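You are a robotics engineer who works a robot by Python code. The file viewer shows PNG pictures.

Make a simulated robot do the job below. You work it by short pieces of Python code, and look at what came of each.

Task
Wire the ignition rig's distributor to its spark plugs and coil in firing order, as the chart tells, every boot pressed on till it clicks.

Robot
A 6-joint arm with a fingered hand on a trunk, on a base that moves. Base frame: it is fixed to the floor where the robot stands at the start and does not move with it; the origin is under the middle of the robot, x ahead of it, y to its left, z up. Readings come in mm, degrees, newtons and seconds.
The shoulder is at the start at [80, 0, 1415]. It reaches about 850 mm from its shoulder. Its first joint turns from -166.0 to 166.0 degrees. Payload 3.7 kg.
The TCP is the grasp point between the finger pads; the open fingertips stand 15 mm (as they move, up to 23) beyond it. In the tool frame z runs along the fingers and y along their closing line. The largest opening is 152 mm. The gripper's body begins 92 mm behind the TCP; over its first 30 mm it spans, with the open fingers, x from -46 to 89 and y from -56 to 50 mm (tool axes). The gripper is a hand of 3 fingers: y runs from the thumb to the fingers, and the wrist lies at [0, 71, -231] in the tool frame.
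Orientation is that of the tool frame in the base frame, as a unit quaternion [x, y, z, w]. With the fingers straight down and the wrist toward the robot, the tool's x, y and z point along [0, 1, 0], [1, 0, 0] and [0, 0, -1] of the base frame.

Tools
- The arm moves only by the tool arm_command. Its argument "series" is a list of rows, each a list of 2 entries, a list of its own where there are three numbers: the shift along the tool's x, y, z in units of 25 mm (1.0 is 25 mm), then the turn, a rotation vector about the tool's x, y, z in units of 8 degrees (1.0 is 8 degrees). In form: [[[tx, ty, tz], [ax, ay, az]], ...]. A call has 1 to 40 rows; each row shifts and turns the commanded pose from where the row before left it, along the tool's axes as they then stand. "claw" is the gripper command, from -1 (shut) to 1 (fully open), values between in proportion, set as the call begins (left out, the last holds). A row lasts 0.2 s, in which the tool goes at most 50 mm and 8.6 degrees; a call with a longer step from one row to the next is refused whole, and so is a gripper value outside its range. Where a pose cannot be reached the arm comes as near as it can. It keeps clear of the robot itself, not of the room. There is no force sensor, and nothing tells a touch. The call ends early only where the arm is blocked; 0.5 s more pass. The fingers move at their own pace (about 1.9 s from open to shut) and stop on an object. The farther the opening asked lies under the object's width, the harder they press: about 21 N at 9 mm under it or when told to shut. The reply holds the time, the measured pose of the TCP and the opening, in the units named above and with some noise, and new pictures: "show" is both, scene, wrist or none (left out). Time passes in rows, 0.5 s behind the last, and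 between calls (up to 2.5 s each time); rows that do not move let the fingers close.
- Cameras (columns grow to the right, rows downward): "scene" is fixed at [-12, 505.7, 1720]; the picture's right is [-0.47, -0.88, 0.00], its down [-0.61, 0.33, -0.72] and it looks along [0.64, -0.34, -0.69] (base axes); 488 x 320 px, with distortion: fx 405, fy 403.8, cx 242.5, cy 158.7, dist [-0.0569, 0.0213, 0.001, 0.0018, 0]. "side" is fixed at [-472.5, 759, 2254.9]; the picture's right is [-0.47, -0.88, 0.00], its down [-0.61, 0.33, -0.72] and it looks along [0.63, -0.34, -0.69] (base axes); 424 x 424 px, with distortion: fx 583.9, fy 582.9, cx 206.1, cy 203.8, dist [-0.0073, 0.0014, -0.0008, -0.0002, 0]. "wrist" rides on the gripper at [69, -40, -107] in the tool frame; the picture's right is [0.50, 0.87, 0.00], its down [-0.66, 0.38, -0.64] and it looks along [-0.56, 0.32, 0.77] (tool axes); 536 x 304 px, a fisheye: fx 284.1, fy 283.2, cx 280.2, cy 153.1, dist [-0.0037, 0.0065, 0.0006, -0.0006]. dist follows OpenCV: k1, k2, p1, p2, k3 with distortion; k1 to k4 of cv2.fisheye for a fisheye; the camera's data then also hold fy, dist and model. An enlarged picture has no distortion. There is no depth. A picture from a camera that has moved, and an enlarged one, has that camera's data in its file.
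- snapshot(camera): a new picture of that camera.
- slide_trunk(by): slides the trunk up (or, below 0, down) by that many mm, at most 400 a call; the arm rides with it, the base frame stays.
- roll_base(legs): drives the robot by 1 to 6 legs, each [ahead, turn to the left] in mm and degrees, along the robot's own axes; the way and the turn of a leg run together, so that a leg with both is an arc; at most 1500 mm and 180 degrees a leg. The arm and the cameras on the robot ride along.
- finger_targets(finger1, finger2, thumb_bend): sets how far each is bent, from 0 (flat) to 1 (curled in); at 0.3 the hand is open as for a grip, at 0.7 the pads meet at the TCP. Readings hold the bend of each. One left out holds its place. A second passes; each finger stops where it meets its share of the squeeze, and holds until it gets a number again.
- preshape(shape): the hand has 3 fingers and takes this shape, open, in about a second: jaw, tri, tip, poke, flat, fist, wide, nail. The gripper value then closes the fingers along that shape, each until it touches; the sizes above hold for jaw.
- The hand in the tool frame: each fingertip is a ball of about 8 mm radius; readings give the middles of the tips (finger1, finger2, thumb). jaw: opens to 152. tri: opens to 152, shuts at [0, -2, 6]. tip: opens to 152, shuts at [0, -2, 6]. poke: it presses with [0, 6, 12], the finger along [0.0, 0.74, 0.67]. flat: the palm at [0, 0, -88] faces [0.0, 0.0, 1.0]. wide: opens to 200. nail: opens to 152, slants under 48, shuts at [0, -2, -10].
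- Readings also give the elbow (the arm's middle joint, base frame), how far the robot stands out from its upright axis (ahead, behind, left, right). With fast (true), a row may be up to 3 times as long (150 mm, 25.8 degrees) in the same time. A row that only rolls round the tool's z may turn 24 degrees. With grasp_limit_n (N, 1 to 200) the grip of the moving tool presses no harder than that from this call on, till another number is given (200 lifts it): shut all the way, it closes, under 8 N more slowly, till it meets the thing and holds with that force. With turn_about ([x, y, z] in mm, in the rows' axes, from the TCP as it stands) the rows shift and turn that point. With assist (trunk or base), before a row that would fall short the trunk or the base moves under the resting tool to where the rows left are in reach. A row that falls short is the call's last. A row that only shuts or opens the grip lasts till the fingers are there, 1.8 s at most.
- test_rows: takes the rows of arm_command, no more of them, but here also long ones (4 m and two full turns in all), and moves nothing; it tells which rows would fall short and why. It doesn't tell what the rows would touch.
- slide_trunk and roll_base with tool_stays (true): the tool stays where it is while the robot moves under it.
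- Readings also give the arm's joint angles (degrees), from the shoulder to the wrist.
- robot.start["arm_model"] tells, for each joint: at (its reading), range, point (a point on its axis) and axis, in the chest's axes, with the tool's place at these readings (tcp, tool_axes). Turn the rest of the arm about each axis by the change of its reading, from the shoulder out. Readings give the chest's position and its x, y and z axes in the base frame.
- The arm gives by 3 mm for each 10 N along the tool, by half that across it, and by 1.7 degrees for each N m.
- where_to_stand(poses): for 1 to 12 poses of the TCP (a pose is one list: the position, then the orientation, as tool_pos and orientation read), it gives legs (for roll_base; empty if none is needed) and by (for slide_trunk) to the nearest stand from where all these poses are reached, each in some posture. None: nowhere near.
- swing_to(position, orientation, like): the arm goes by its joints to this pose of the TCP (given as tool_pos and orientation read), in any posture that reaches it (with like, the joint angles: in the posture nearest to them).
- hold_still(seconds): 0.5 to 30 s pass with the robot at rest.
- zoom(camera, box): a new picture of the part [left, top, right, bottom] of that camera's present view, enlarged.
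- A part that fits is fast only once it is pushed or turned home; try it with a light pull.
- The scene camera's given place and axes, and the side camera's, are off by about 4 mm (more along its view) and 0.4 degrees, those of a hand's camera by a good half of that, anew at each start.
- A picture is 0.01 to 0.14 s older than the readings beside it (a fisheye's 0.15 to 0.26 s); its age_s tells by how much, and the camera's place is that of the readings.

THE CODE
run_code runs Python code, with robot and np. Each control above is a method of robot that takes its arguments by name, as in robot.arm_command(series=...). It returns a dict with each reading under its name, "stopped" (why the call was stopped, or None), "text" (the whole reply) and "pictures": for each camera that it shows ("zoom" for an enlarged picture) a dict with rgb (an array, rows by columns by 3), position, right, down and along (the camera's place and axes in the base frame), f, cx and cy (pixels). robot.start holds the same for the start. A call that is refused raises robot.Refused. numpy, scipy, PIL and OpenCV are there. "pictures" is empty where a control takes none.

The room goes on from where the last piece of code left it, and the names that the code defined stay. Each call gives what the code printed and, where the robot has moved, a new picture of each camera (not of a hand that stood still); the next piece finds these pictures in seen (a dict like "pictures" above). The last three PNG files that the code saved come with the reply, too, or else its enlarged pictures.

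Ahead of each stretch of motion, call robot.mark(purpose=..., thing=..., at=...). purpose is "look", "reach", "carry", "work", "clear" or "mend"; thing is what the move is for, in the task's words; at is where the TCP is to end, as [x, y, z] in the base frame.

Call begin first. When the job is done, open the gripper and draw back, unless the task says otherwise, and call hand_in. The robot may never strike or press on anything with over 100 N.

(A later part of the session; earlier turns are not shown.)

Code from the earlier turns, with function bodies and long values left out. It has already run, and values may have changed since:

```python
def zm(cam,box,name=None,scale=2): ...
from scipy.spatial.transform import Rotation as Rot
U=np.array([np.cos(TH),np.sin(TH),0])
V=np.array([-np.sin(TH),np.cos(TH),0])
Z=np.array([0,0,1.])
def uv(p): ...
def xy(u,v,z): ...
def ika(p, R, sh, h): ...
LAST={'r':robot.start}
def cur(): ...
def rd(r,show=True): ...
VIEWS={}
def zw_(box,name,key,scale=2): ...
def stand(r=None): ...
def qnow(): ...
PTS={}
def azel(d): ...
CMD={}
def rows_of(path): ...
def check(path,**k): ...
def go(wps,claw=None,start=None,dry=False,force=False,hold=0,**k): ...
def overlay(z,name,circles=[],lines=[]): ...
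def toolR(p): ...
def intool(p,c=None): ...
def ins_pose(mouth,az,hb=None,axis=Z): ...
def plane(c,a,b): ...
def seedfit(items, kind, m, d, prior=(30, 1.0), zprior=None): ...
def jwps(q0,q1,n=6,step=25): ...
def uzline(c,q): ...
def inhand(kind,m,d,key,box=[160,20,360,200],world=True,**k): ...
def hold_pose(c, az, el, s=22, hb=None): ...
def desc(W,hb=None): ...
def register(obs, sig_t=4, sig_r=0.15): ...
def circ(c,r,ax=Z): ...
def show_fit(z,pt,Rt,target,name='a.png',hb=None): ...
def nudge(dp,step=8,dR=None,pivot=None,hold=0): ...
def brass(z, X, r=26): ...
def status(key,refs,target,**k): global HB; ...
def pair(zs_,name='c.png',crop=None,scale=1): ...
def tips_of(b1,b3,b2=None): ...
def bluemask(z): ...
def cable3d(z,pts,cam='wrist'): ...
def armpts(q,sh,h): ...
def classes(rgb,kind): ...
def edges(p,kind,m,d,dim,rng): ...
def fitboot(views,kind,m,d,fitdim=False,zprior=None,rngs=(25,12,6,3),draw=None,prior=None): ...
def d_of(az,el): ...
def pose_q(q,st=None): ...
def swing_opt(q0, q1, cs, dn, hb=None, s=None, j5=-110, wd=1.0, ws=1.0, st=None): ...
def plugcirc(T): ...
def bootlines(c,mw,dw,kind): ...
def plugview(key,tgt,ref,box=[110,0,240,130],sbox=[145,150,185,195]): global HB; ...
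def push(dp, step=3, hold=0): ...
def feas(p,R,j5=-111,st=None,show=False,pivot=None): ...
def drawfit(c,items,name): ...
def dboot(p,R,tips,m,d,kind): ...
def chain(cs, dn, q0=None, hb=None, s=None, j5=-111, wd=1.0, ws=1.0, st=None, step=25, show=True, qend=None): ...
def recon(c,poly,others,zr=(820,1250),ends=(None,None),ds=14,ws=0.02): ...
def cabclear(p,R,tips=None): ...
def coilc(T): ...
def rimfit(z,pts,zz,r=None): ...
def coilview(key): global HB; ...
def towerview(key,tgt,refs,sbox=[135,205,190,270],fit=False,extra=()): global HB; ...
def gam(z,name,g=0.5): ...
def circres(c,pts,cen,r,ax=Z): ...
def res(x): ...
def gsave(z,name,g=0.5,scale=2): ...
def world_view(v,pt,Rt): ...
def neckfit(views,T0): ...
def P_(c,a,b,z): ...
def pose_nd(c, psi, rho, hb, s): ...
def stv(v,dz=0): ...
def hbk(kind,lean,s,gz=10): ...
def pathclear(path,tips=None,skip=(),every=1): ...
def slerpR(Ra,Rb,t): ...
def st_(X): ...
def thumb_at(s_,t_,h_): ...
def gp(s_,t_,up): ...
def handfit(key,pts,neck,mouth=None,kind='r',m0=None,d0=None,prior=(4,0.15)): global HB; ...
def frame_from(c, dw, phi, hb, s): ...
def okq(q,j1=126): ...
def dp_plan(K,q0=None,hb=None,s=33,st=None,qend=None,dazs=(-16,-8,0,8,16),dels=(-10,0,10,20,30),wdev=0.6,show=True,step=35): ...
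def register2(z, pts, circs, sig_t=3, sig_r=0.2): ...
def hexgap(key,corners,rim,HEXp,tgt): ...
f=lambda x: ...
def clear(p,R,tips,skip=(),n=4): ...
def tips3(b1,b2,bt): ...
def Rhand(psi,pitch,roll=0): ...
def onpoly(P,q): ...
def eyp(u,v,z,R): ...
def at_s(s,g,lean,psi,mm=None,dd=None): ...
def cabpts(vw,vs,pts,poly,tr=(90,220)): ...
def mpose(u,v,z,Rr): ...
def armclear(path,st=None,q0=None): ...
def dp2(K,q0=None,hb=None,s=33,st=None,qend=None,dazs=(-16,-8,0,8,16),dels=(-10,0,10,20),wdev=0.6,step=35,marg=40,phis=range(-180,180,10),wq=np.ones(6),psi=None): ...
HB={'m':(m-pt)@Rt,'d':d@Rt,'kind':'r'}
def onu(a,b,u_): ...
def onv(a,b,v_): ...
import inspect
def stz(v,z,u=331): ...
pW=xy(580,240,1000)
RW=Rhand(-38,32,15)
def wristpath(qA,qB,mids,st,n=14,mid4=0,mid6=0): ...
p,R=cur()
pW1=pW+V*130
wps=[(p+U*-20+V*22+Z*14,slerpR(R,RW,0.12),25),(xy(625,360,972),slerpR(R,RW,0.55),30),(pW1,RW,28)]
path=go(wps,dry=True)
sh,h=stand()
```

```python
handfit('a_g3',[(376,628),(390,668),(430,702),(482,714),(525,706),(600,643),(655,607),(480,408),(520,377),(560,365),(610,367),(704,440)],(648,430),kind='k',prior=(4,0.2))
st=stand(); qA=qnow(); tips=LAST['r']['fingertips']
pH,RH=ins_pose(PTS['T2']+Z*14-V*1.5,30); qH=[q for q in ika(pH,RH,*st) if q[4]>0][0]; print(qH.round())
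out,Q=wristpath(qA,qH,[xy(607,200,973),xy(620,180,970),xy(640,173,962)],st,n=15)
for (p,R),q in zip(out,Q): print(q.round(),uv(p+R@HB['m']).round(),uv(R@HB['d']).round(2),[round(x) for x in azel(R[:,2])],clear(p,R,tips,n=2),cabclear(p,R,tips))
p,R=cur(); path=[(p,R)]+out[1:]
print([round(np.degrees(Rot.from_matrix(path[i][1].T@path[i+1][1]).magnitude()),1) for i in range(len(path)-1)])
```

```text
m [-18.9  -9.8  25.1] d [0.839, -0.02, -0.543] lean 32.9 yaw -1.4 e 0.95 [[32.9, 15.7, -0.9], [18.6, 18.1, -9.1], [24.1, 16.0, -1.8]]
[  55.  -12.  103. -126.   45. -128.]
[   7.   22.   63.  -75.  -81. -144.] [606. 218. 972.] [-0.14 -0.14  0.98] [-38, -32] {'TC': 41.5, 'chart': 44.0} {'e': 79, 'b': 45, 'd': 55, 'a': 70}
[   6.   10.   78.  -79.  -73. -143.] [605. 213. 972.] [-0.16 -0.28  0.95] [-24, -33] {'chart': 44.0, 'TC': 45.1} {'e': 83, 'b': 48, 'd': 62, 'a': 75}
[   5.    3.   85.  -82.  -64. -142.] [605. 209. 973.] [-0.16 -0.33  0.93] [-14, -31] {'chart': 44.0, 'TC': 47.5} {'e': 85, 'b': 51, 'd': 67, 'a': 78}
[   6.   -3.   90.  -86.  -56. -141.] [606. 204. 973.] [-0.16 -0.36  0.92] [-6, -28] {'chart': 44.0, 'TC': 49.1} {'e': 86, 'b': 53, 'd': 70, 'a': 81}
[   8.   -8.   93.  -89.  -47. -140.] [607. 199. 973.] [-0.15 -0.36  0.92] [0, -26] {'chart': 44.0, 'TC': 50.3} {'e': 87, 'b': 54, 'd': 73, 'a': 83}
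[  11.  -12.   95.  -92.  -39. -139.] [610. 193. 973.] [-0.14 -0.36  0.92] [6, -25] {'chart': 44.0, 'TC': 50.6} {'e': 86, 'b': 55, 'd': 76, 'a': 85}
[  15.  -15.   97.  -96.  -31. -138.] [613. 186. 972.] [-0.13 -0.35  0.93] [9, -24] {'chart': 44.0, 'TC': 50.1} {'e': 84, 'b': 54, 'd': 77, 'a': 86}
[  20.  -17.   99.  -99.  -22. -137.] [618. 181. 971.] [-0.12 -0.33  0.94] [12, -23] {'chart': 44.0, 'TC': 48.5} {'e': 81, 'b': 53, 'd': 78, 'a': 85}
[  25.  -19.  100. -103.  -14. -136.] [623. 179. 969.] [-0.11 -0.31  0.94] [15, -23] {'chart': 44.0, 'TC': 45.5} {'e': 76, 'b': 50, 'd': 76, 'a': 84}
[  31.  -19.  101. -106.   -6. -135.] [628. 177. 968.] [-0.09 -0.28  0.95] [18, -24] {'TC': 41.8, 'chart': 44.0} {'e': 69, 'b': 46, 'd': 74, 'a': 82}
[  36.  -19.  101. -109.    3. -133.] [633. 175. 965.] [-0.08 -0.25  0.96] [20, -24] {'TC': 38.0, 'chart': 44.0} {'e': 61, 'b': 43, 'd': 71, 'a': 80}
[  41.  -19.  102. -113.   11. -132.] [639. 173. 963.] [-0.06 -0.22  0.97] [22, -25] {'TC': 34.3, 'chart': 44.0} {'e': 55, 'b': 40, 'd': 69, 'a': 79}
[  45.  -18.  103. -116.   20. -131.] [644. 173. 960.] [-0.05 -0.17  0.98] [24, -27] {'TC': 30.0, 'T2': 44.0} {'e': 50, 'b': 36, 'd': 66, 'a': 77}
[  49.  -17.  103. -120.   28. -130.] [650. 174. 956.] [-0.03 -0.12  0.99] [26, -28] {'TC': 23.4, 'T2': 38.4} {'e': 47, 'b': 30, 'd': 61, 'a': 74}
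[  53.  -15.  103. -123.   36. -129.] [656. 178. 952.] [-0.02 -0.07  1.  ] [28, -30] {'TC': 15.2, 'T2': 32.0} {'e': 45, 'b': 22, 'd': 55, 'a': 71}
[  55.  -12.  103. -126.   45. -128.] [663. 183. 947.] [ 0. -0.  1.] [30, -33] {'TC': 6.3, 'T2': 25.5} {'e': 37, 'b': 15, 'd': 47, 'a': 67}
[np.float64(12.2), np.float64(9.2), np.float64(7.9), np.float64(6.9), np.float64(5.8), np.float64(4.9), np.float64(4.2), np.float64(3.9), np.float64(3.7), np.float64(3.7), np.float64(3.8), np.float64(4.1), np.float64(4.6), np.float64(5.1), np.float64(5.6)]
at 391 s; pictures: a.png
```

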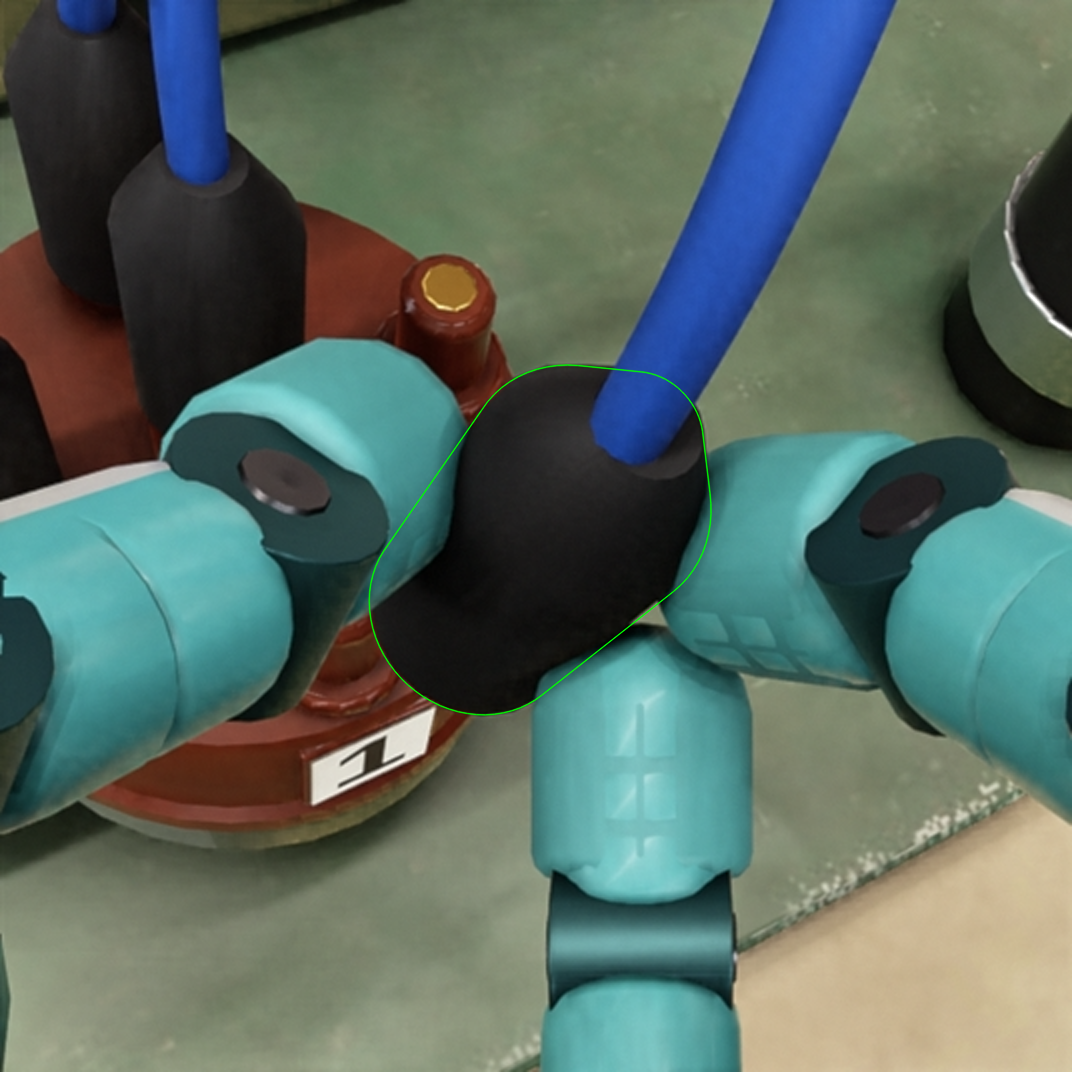

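```python
def mid(a,b,t): return (a[0]+(b[0]-a[0])*t,slerpR(a[1],b[1],t))
pth=[path[0],mid(path[0],path[1],0.45),path[1],mid(path[1],path[2],0.6),mid(path[2],path[3],0.3)]+path[3:14]
rows=rows_of(pth); print([round(np.linalg.norm(r_[1])*8,1) for r_ in rows])
t=robot.test_rows(series=rows)['text']; print(t[:600])
check(pth)
```

```text
[np.float64(5.5), np.float64(6.7), np.float64(5.5), np.float64(6.0), np.float64(5.6), np.float64(6.9), np.float64(5.8), np.float64(4.9), np.float64(4.2), np.float64(3.9), np.float64(3.7), np.float64(3.7), np.float64(3.8), np.float64(4.1), np.float64(4.6)]
every row is in reach
fingertips at the last pose, as now bent (base frame): [[564.0, 365.0, 988.0], [557.0, 361.0, 973.0], [542.0, 389.0, 982.0]]
rows 15 nan 0 min [   5.  -19.   63. -119.  -81. -144.] max [  49.   22.  103.  -75.   28. -130.] end [  49.  -17.  103. -119.   28. -130.] maxstep 8.0
at 391 s; pictures: scene, wrist, side
```

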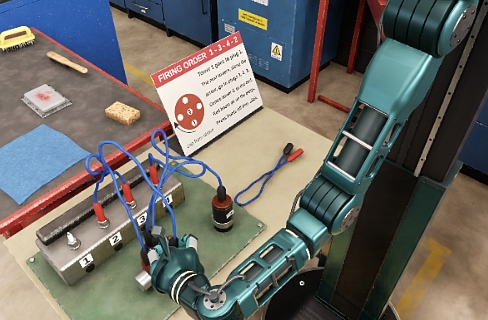

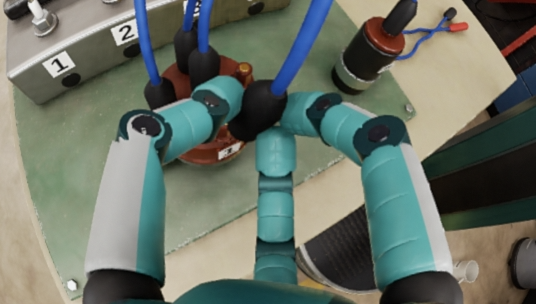

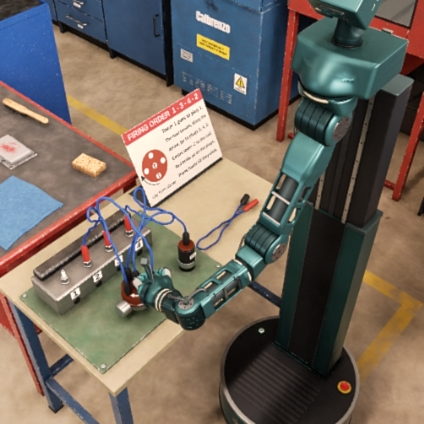

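```python
robot.mark(purpose='carry',thing='black boot of lead 2 to its tower',at=pH.round().tolist())
r=rd(robot.arm_command(series=rows)); CMD['p'],CMD['R']=pth[-1]; p,R=cur()
print('err',uv(p-CMD['p']).round(1),np.degrees(Rot.from_matrix(CMD['R'].T@R).as_rotvec()).round(1))
z=zw_([150,40,350,240],'w.png','a_h1')
show_fit(z,z['tcp'][0],toolR(z),'T2')
```

```text
t 394.2 stop None pos [551.3, 363.0, 983.7] uv [641.13 157.03 983.7 ] q [49.5, -16.9, 0.0, 103.3, -119.5, 28.3, -130.7] bend [0.69, 0.69, 0.65] tips [[8.4, 5.2, 6.3], [-8.8, 5.4, 7.3], [0.0, -26.1, 10.7]] w 18.0 chest [392.6, -77.7, 1471.5] base [390.9, -80.9, 111.0]
err [-1.7 -0.3  0.3] [ 0.1 -0.  -0.3]
mouth - top (uv): [-15.06, -10.48, 22.67] axis tilt uv (deg) [-1.8, -6.9]
at 394 s; pictures: scene, wrist, side, w.png, a.png
```

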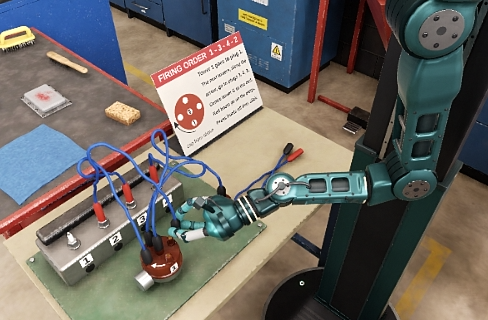

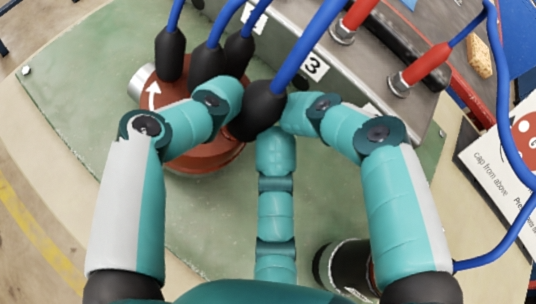

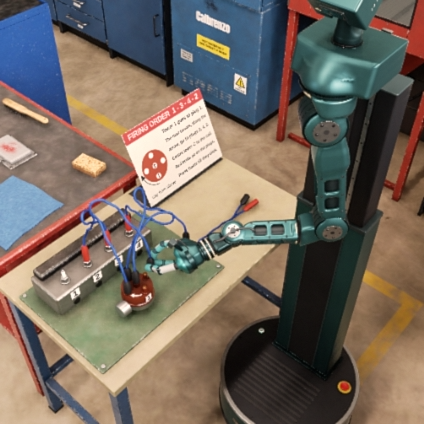

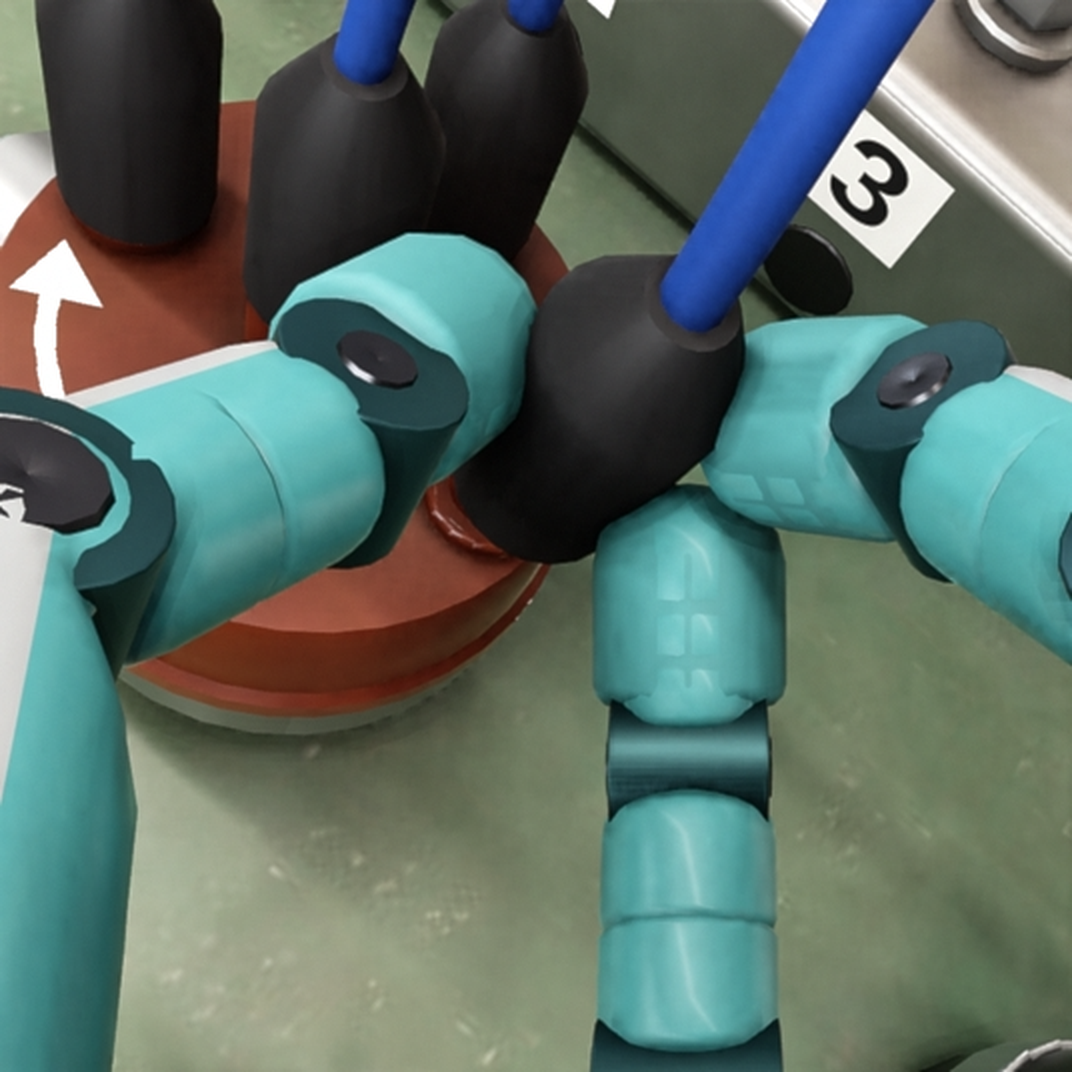

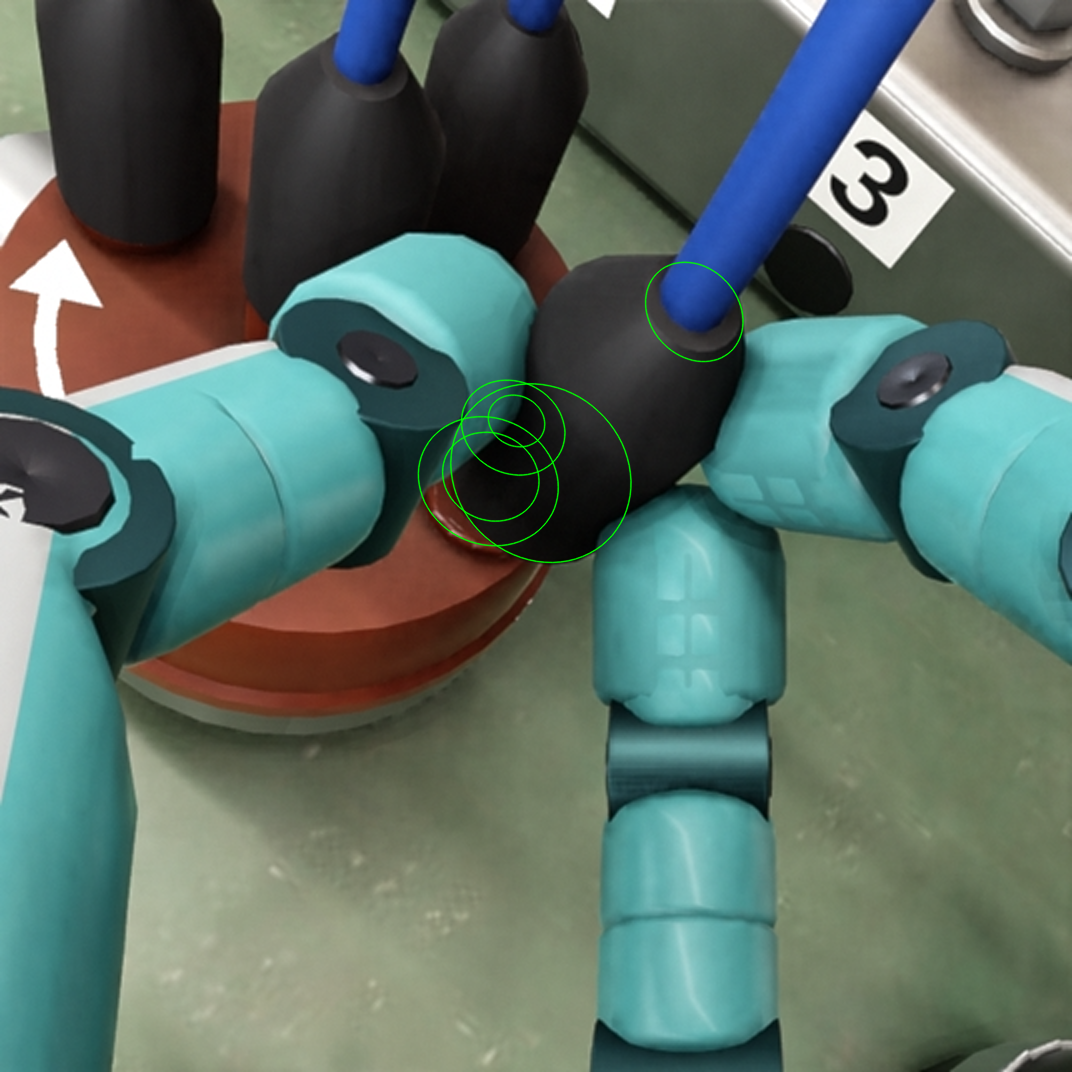

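```python
z1=zw_([140,5,280,145],'w.png','a_h1b'); z2=zw_([200,70,310,180],'s.png','a_h1c')
pt,Rt=z1['tcp'][0],toolR(z1)
L=[(circ(PTS[k]+Z*27.8,4.75)-pt)@Rt for k in ('T3','TC','T4')]
overlay(intool(z1),'a.png',[],L)
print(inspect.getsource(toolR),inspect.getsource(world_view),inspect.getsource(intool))
```

```text
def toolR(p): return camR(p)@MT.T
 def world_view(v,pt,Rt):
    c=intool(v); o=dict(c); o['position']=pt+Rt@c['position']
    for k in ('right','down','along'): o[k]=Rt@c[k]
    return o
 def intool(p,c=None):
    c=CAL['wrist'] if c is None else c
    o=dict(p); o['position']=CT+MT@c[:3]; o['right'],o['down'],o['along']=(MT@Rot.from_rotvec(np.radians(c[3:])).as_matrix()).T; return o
at 394 s; pictures: w.png, s.png, a.png
```

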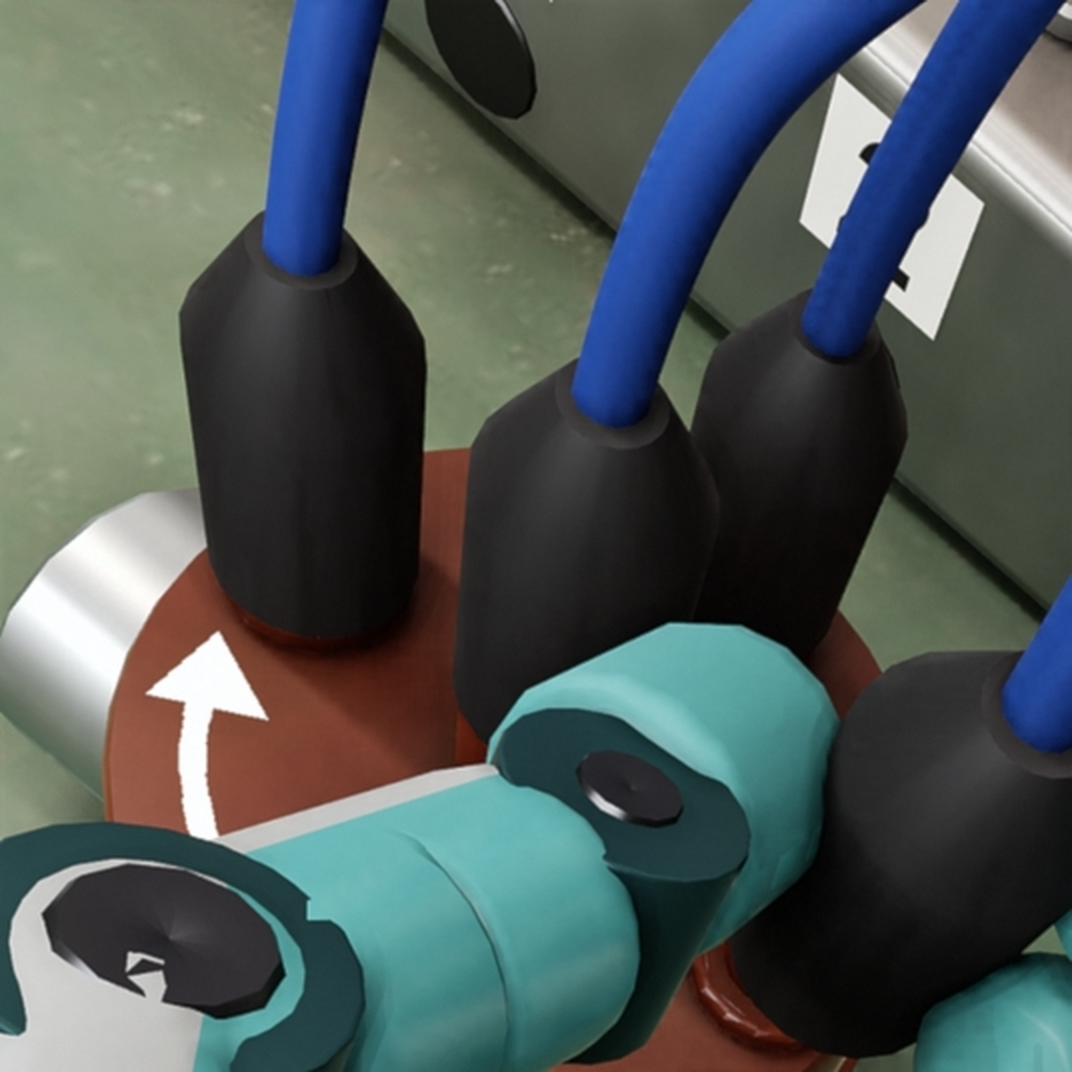

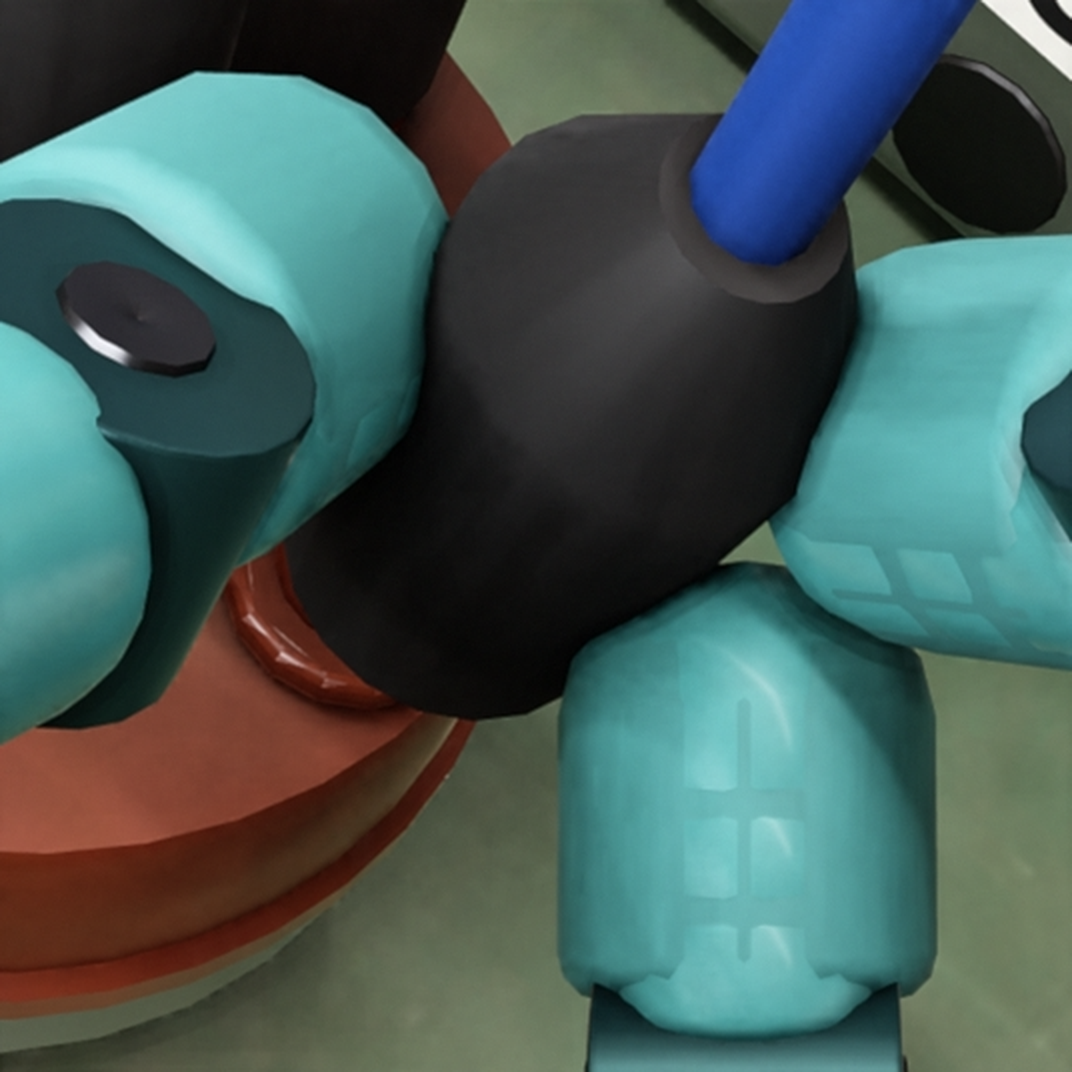

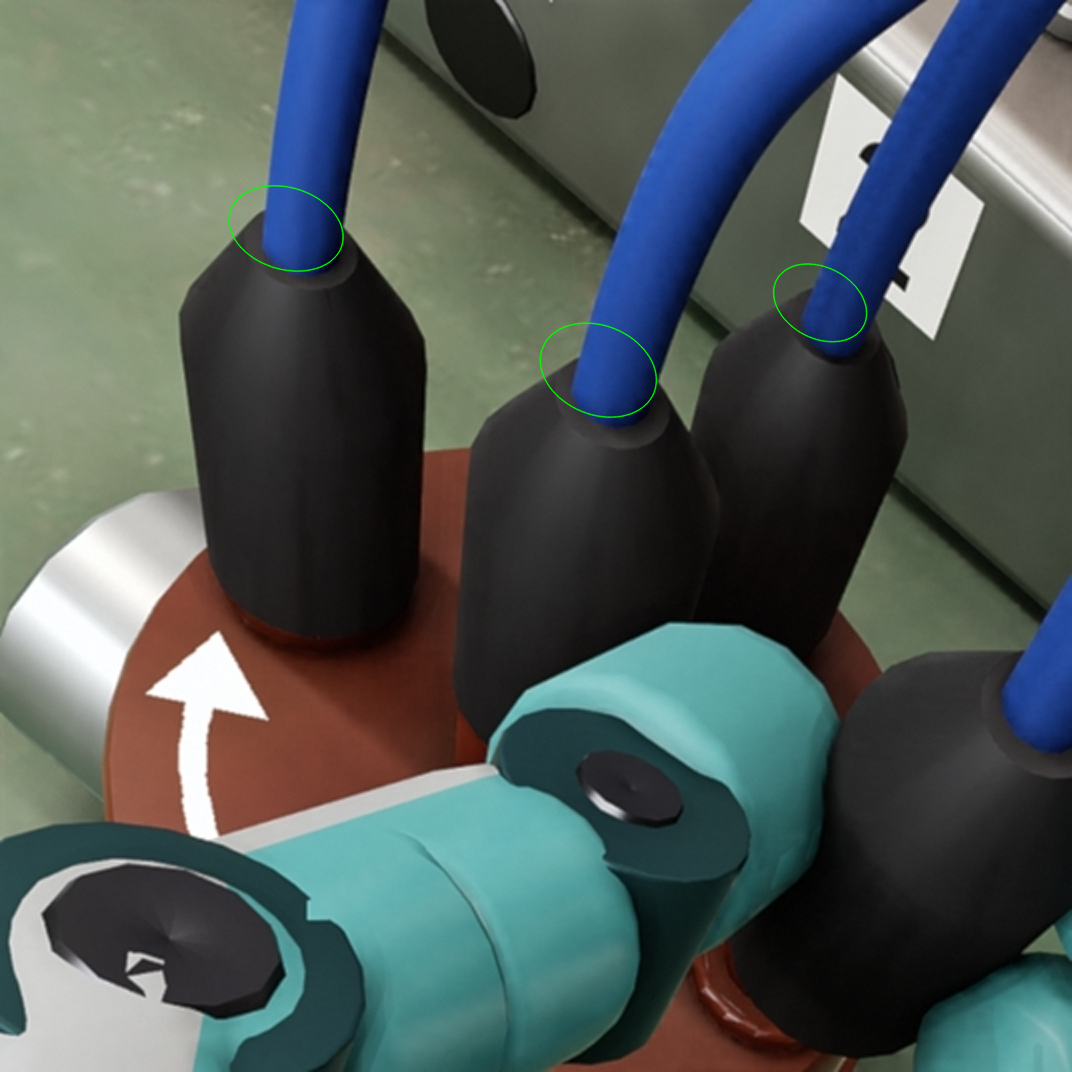

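```python
handfit('a_h1c',[(290,560),(312,620),(360,680),(420,710),(480,718),(545,705),(740,545),(785,505),(470,190),(520,140),(580,116),(700,114),(852,250)],(757,208),kind='k',prior=(3,0.15))
N=lambda k:PTS[k]+Z*27.8
pts=[(z1,N('T3'),302,248),(z1,N('TC'),613,404),(z1,N('T4'),838,328)]
circs=[(z2,PTS['T2']-Z*21.5,10.9,[(230,580),(238,632),(275,677),(325,702),(380,708)])]
pt,Rt=register2(z1,pts,circs)
show_fit(z2,pt,Rt,'T2'); print(uv(pt-cur()[0]).round(2))
```

```text
m [-19.7  -9.2  25.8] d [0.854, -0.033, -0.52] lean 31.3 yaw -2.2 e 0.61 [[33.7, 15.6, -2.0], [18.4, 18.3, -10.1], [25.2, 16.3, -2.6]]
reg shift uv [0.77, 2.46, 0.91] rot [-0.2, 0.04, 0.15] res [-0.0, -0.3, -0.3, 0.3, 0.2, 0.3, -0.3, 0.3, 0.0, -0.0, 0.2, 0.1, -0.2, -0.3]
mouth - top (uv): [-14.02, -8.43, 22.45] axis tilt uv (deg) [-0.5, -5.5]
[0.77 2.46 0.91]
at 394 s; pictures: a.png
```

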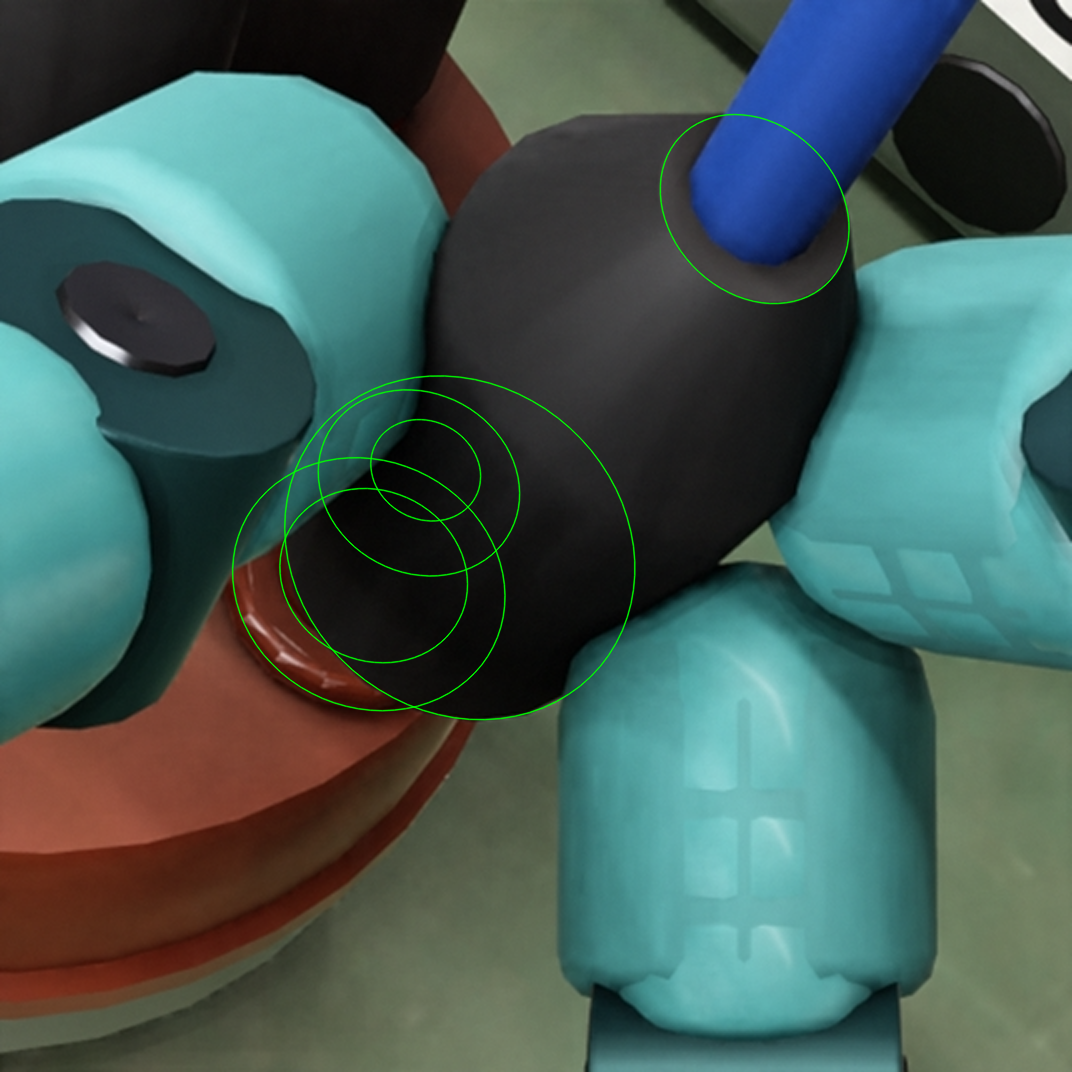

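```python
def aim(pt,Rt,pD,RD):
    return CMD['p']+(pD-pt), RD@Rt.T@CMD['R']
pD,RD=ins_pose(PTS['T2']+Z*7,32); print(clear(pD,RD,LAST['r']['fingertips'],skip=('T2',)),ika(pD,RD,*stand())[0].round(),ika(pD,RD,*stand())[1].round())
pc,Rc=aim(pt,Rt,pD,RD)
robot.mark(purpose='carry',thing='black boot of lead 2 to its tower',at=pD.round().tolist())
go([((CMD['p']+pc)/2+Z*2,slerpR(CMD['R'],Rc,0.55),8),(pc,Rc,6)],start=(CMD['p'],CMD['R']))
z1=zw_([140,5,280,145],'w.png','a_h2b'); z2=zw_([200,70,310,180],'s.png','a_h2c')
```

```text
{'TC': 5.1, 'T1': 31.1, 'T4': 32.9, 'cap': 37.7} [ 56. -12. 100.  60. -45.  44.] [  56.  -12.  100. -120.   45. -136.]
rows 4 nan 0 min [  49.  -17.  100. -120.   28. -137.] max [  57.  -12.  103. -119.   44. -130.] end [  57.  -12.  100. -120.   44. -137.] maxstep 6.0
t 395.3 stop None pos [565.0, 378.0, 970.4] uv [659.06 166.57 970.4 ] q [57.0, -11.6, 0.0, 99.6, -119.6, 44.7, -136.3] bend [0.69, 0.69, 0.65] tips [[8.4, 5.2, 6.3], [-8.8, 5.4, 7.3], [0.0, -26.1, 10.7]] w 18.0 chest [392.8, -77.5, 1471.5] base [390.9, -80.9, 111.0]
   err uv [-0.24, -1.06, 0.96] rot(tool) [0.21, -0.31, 0.22]
at 395 s; pictures: scene, wrist, side, w.png, s.png
```

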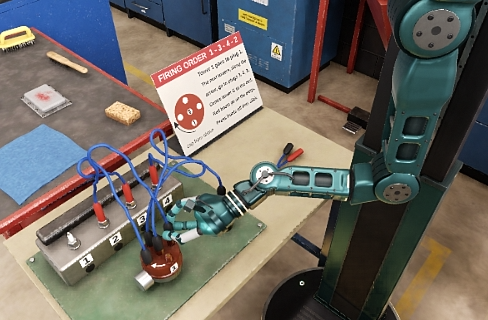

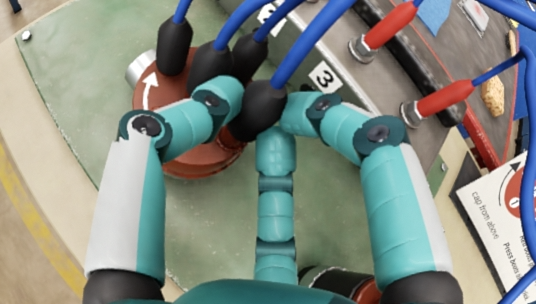

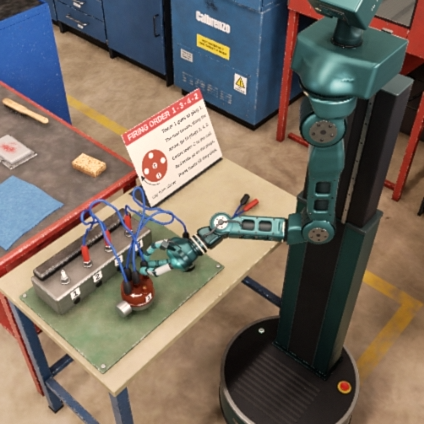

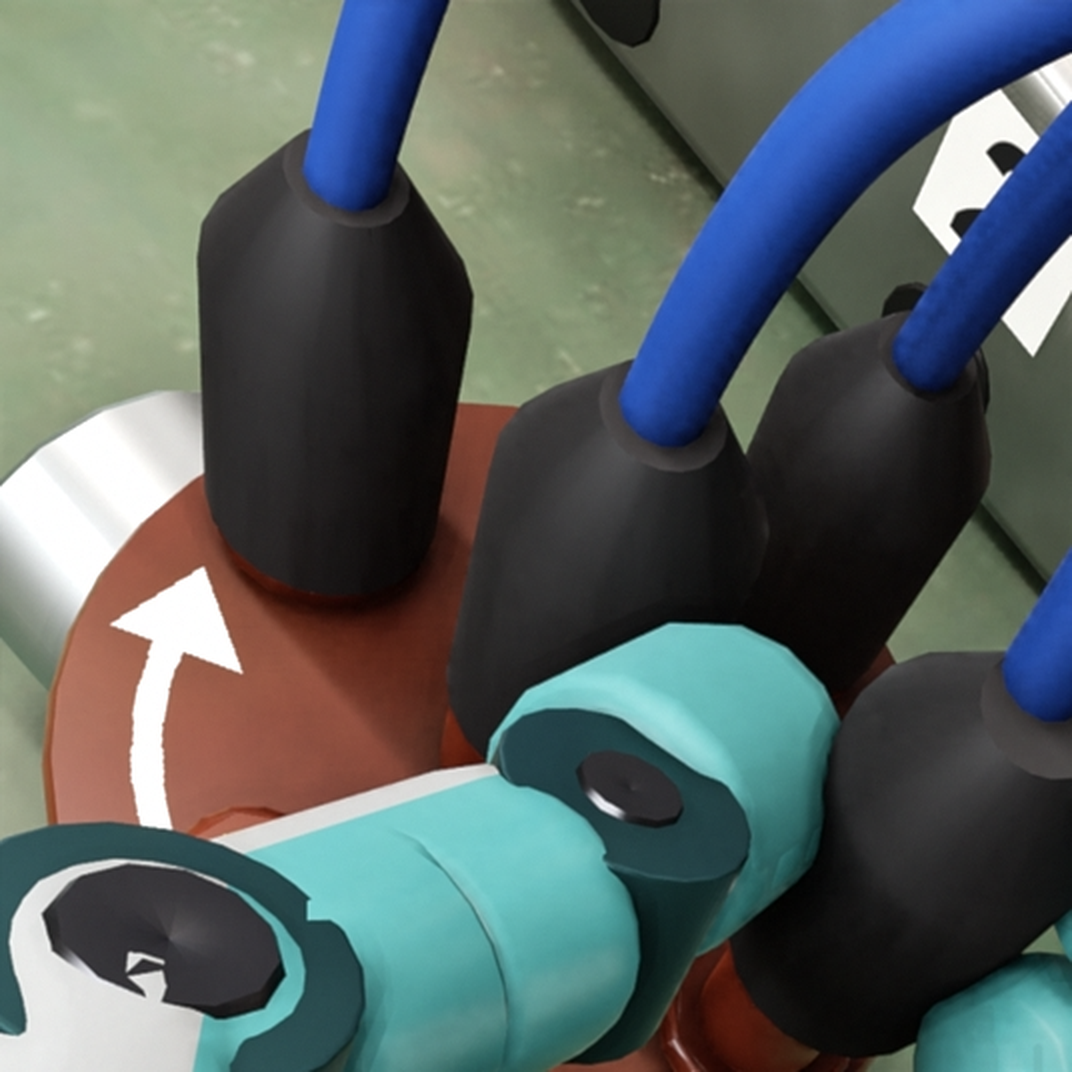

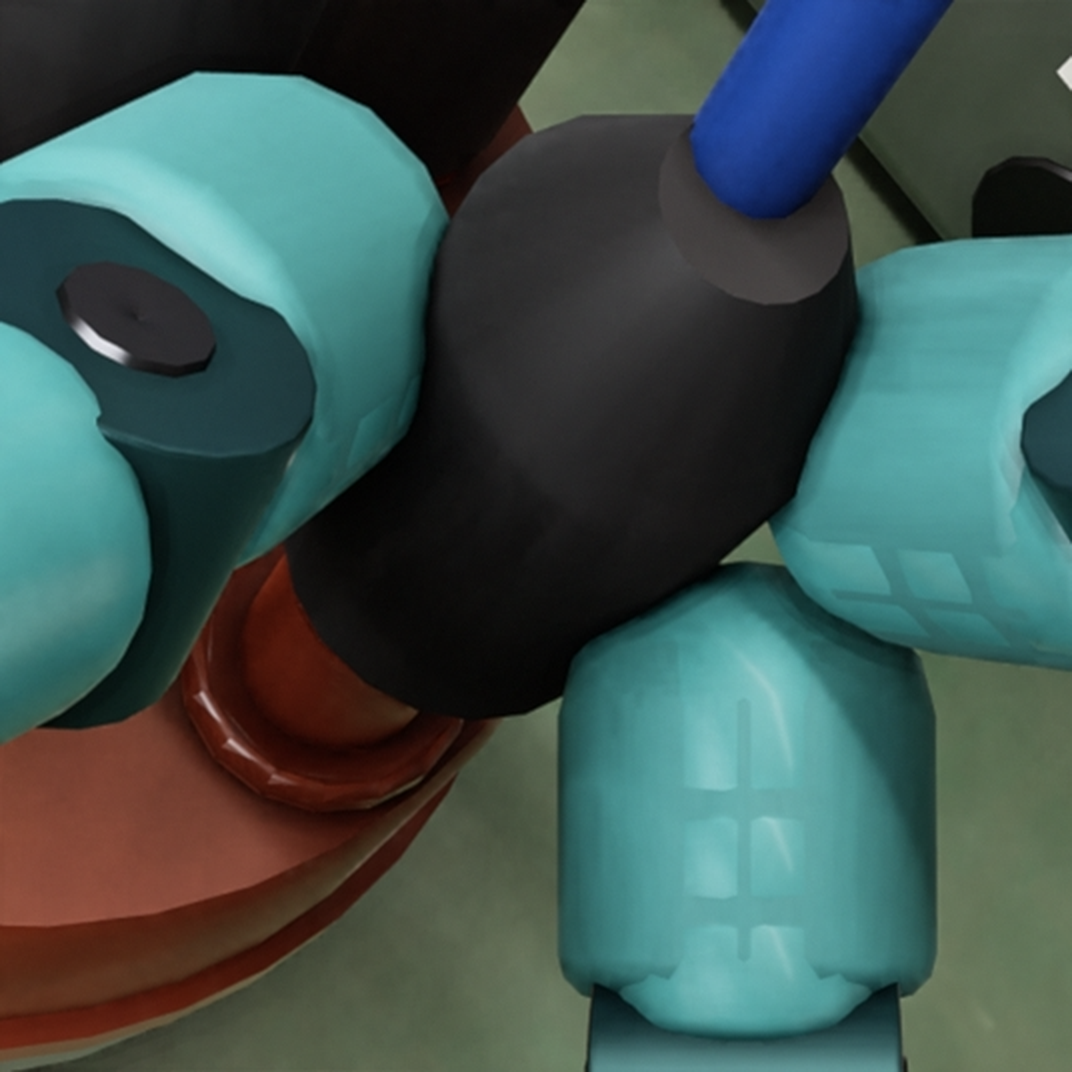

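```python
pts=[(z1,N('T3'),347,178),(z1,N('TC'),663,417),(z1,N('T4'),929,357)]
circs=[(z2,PTS['T2']-Z*21.5,10.9,[(183,685),(196,735),(240,780),(300,807),(370,808),(430,775),(460,730)]),(z2,PTS['T2']-Z*19,7.25,[(243,650),(255,700),(295,735),(345,748),(390,735)])]
pt,Rt=register2(z1,pts,circs)
e=show_fit(z2,pt,Rt,'T2')
```

```text
reg shift uv [-1.32, 1.18, 4.24] rot [-0.21, 0.08, -0.05] res [0.3, -0.2, -0.1, 0.1, 0.4, 0.3, -0.2, 0.1, -0.1, -0.1, 0.2, 0.1, 0.0, -0.0, -0.1, -0.1, -0.2, -0.1, -0.2, -0.2, -0.2]
mouth - top (uv): [-0.77, -1.96, 10.98] axis tilt uv (deg) [0.5, -0.2]
at 395 s; pictures: a.png
```

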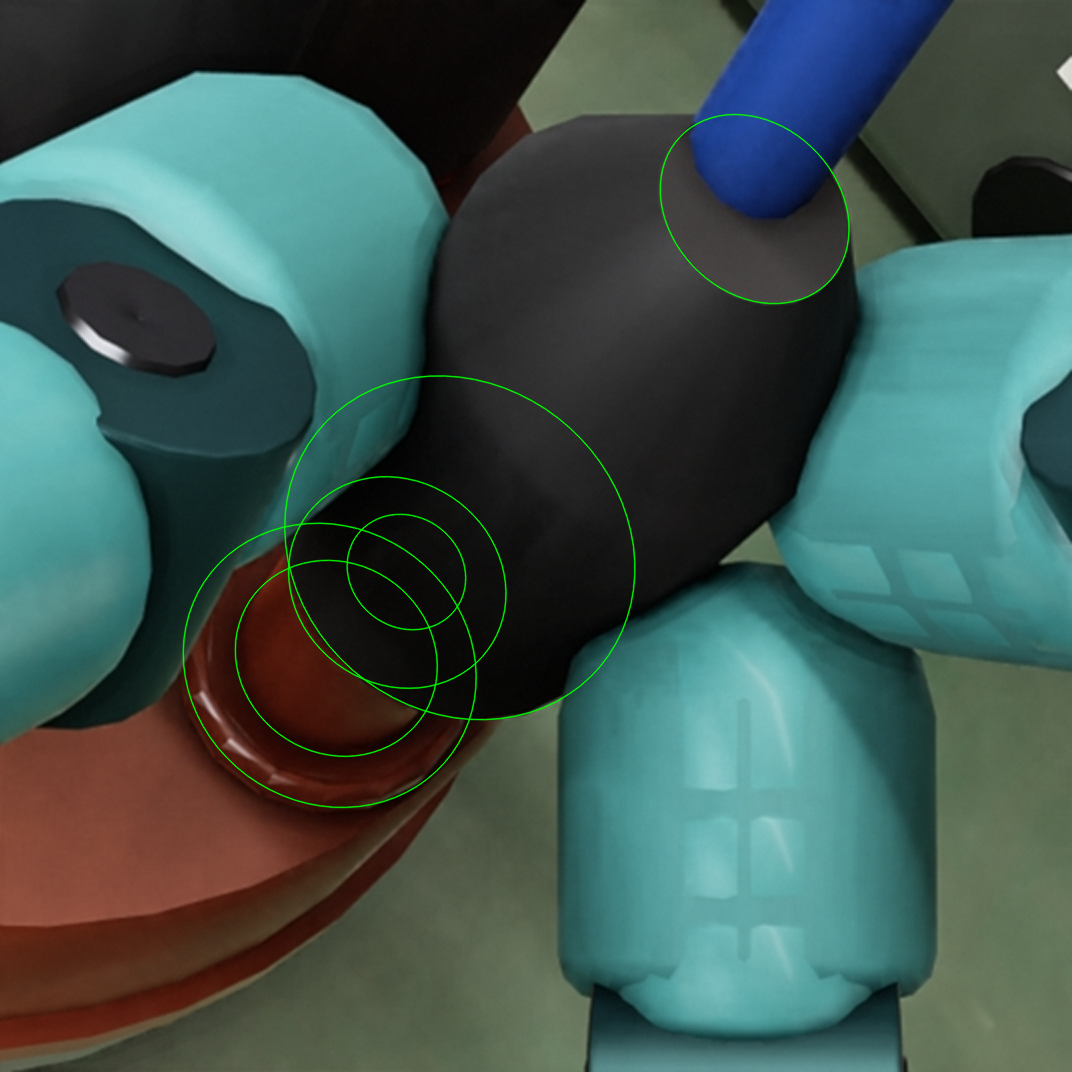

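```python
z3=zw_([335,15,445,145],'w.png','a_h2d'); z4=zw_([110,40,270,200],'s.png','a_h2e')
L=[(circ(PTS[k]-Z*47.5,16)-pt)@Rt for k in ('P3','P4')]+[(circ(PTS[k]-Z*31.3,9.15)-pt)@Rt for k in ('P3','P4')]+[(circ(PTS[k]+Z*33.3,4.75)-pt)@Rt for k in ('P3','P4')]
overlay(intool(z3),'a.png',[],L)
```

```text
at 395 s; pictures: w.png, s.png, a.png
```

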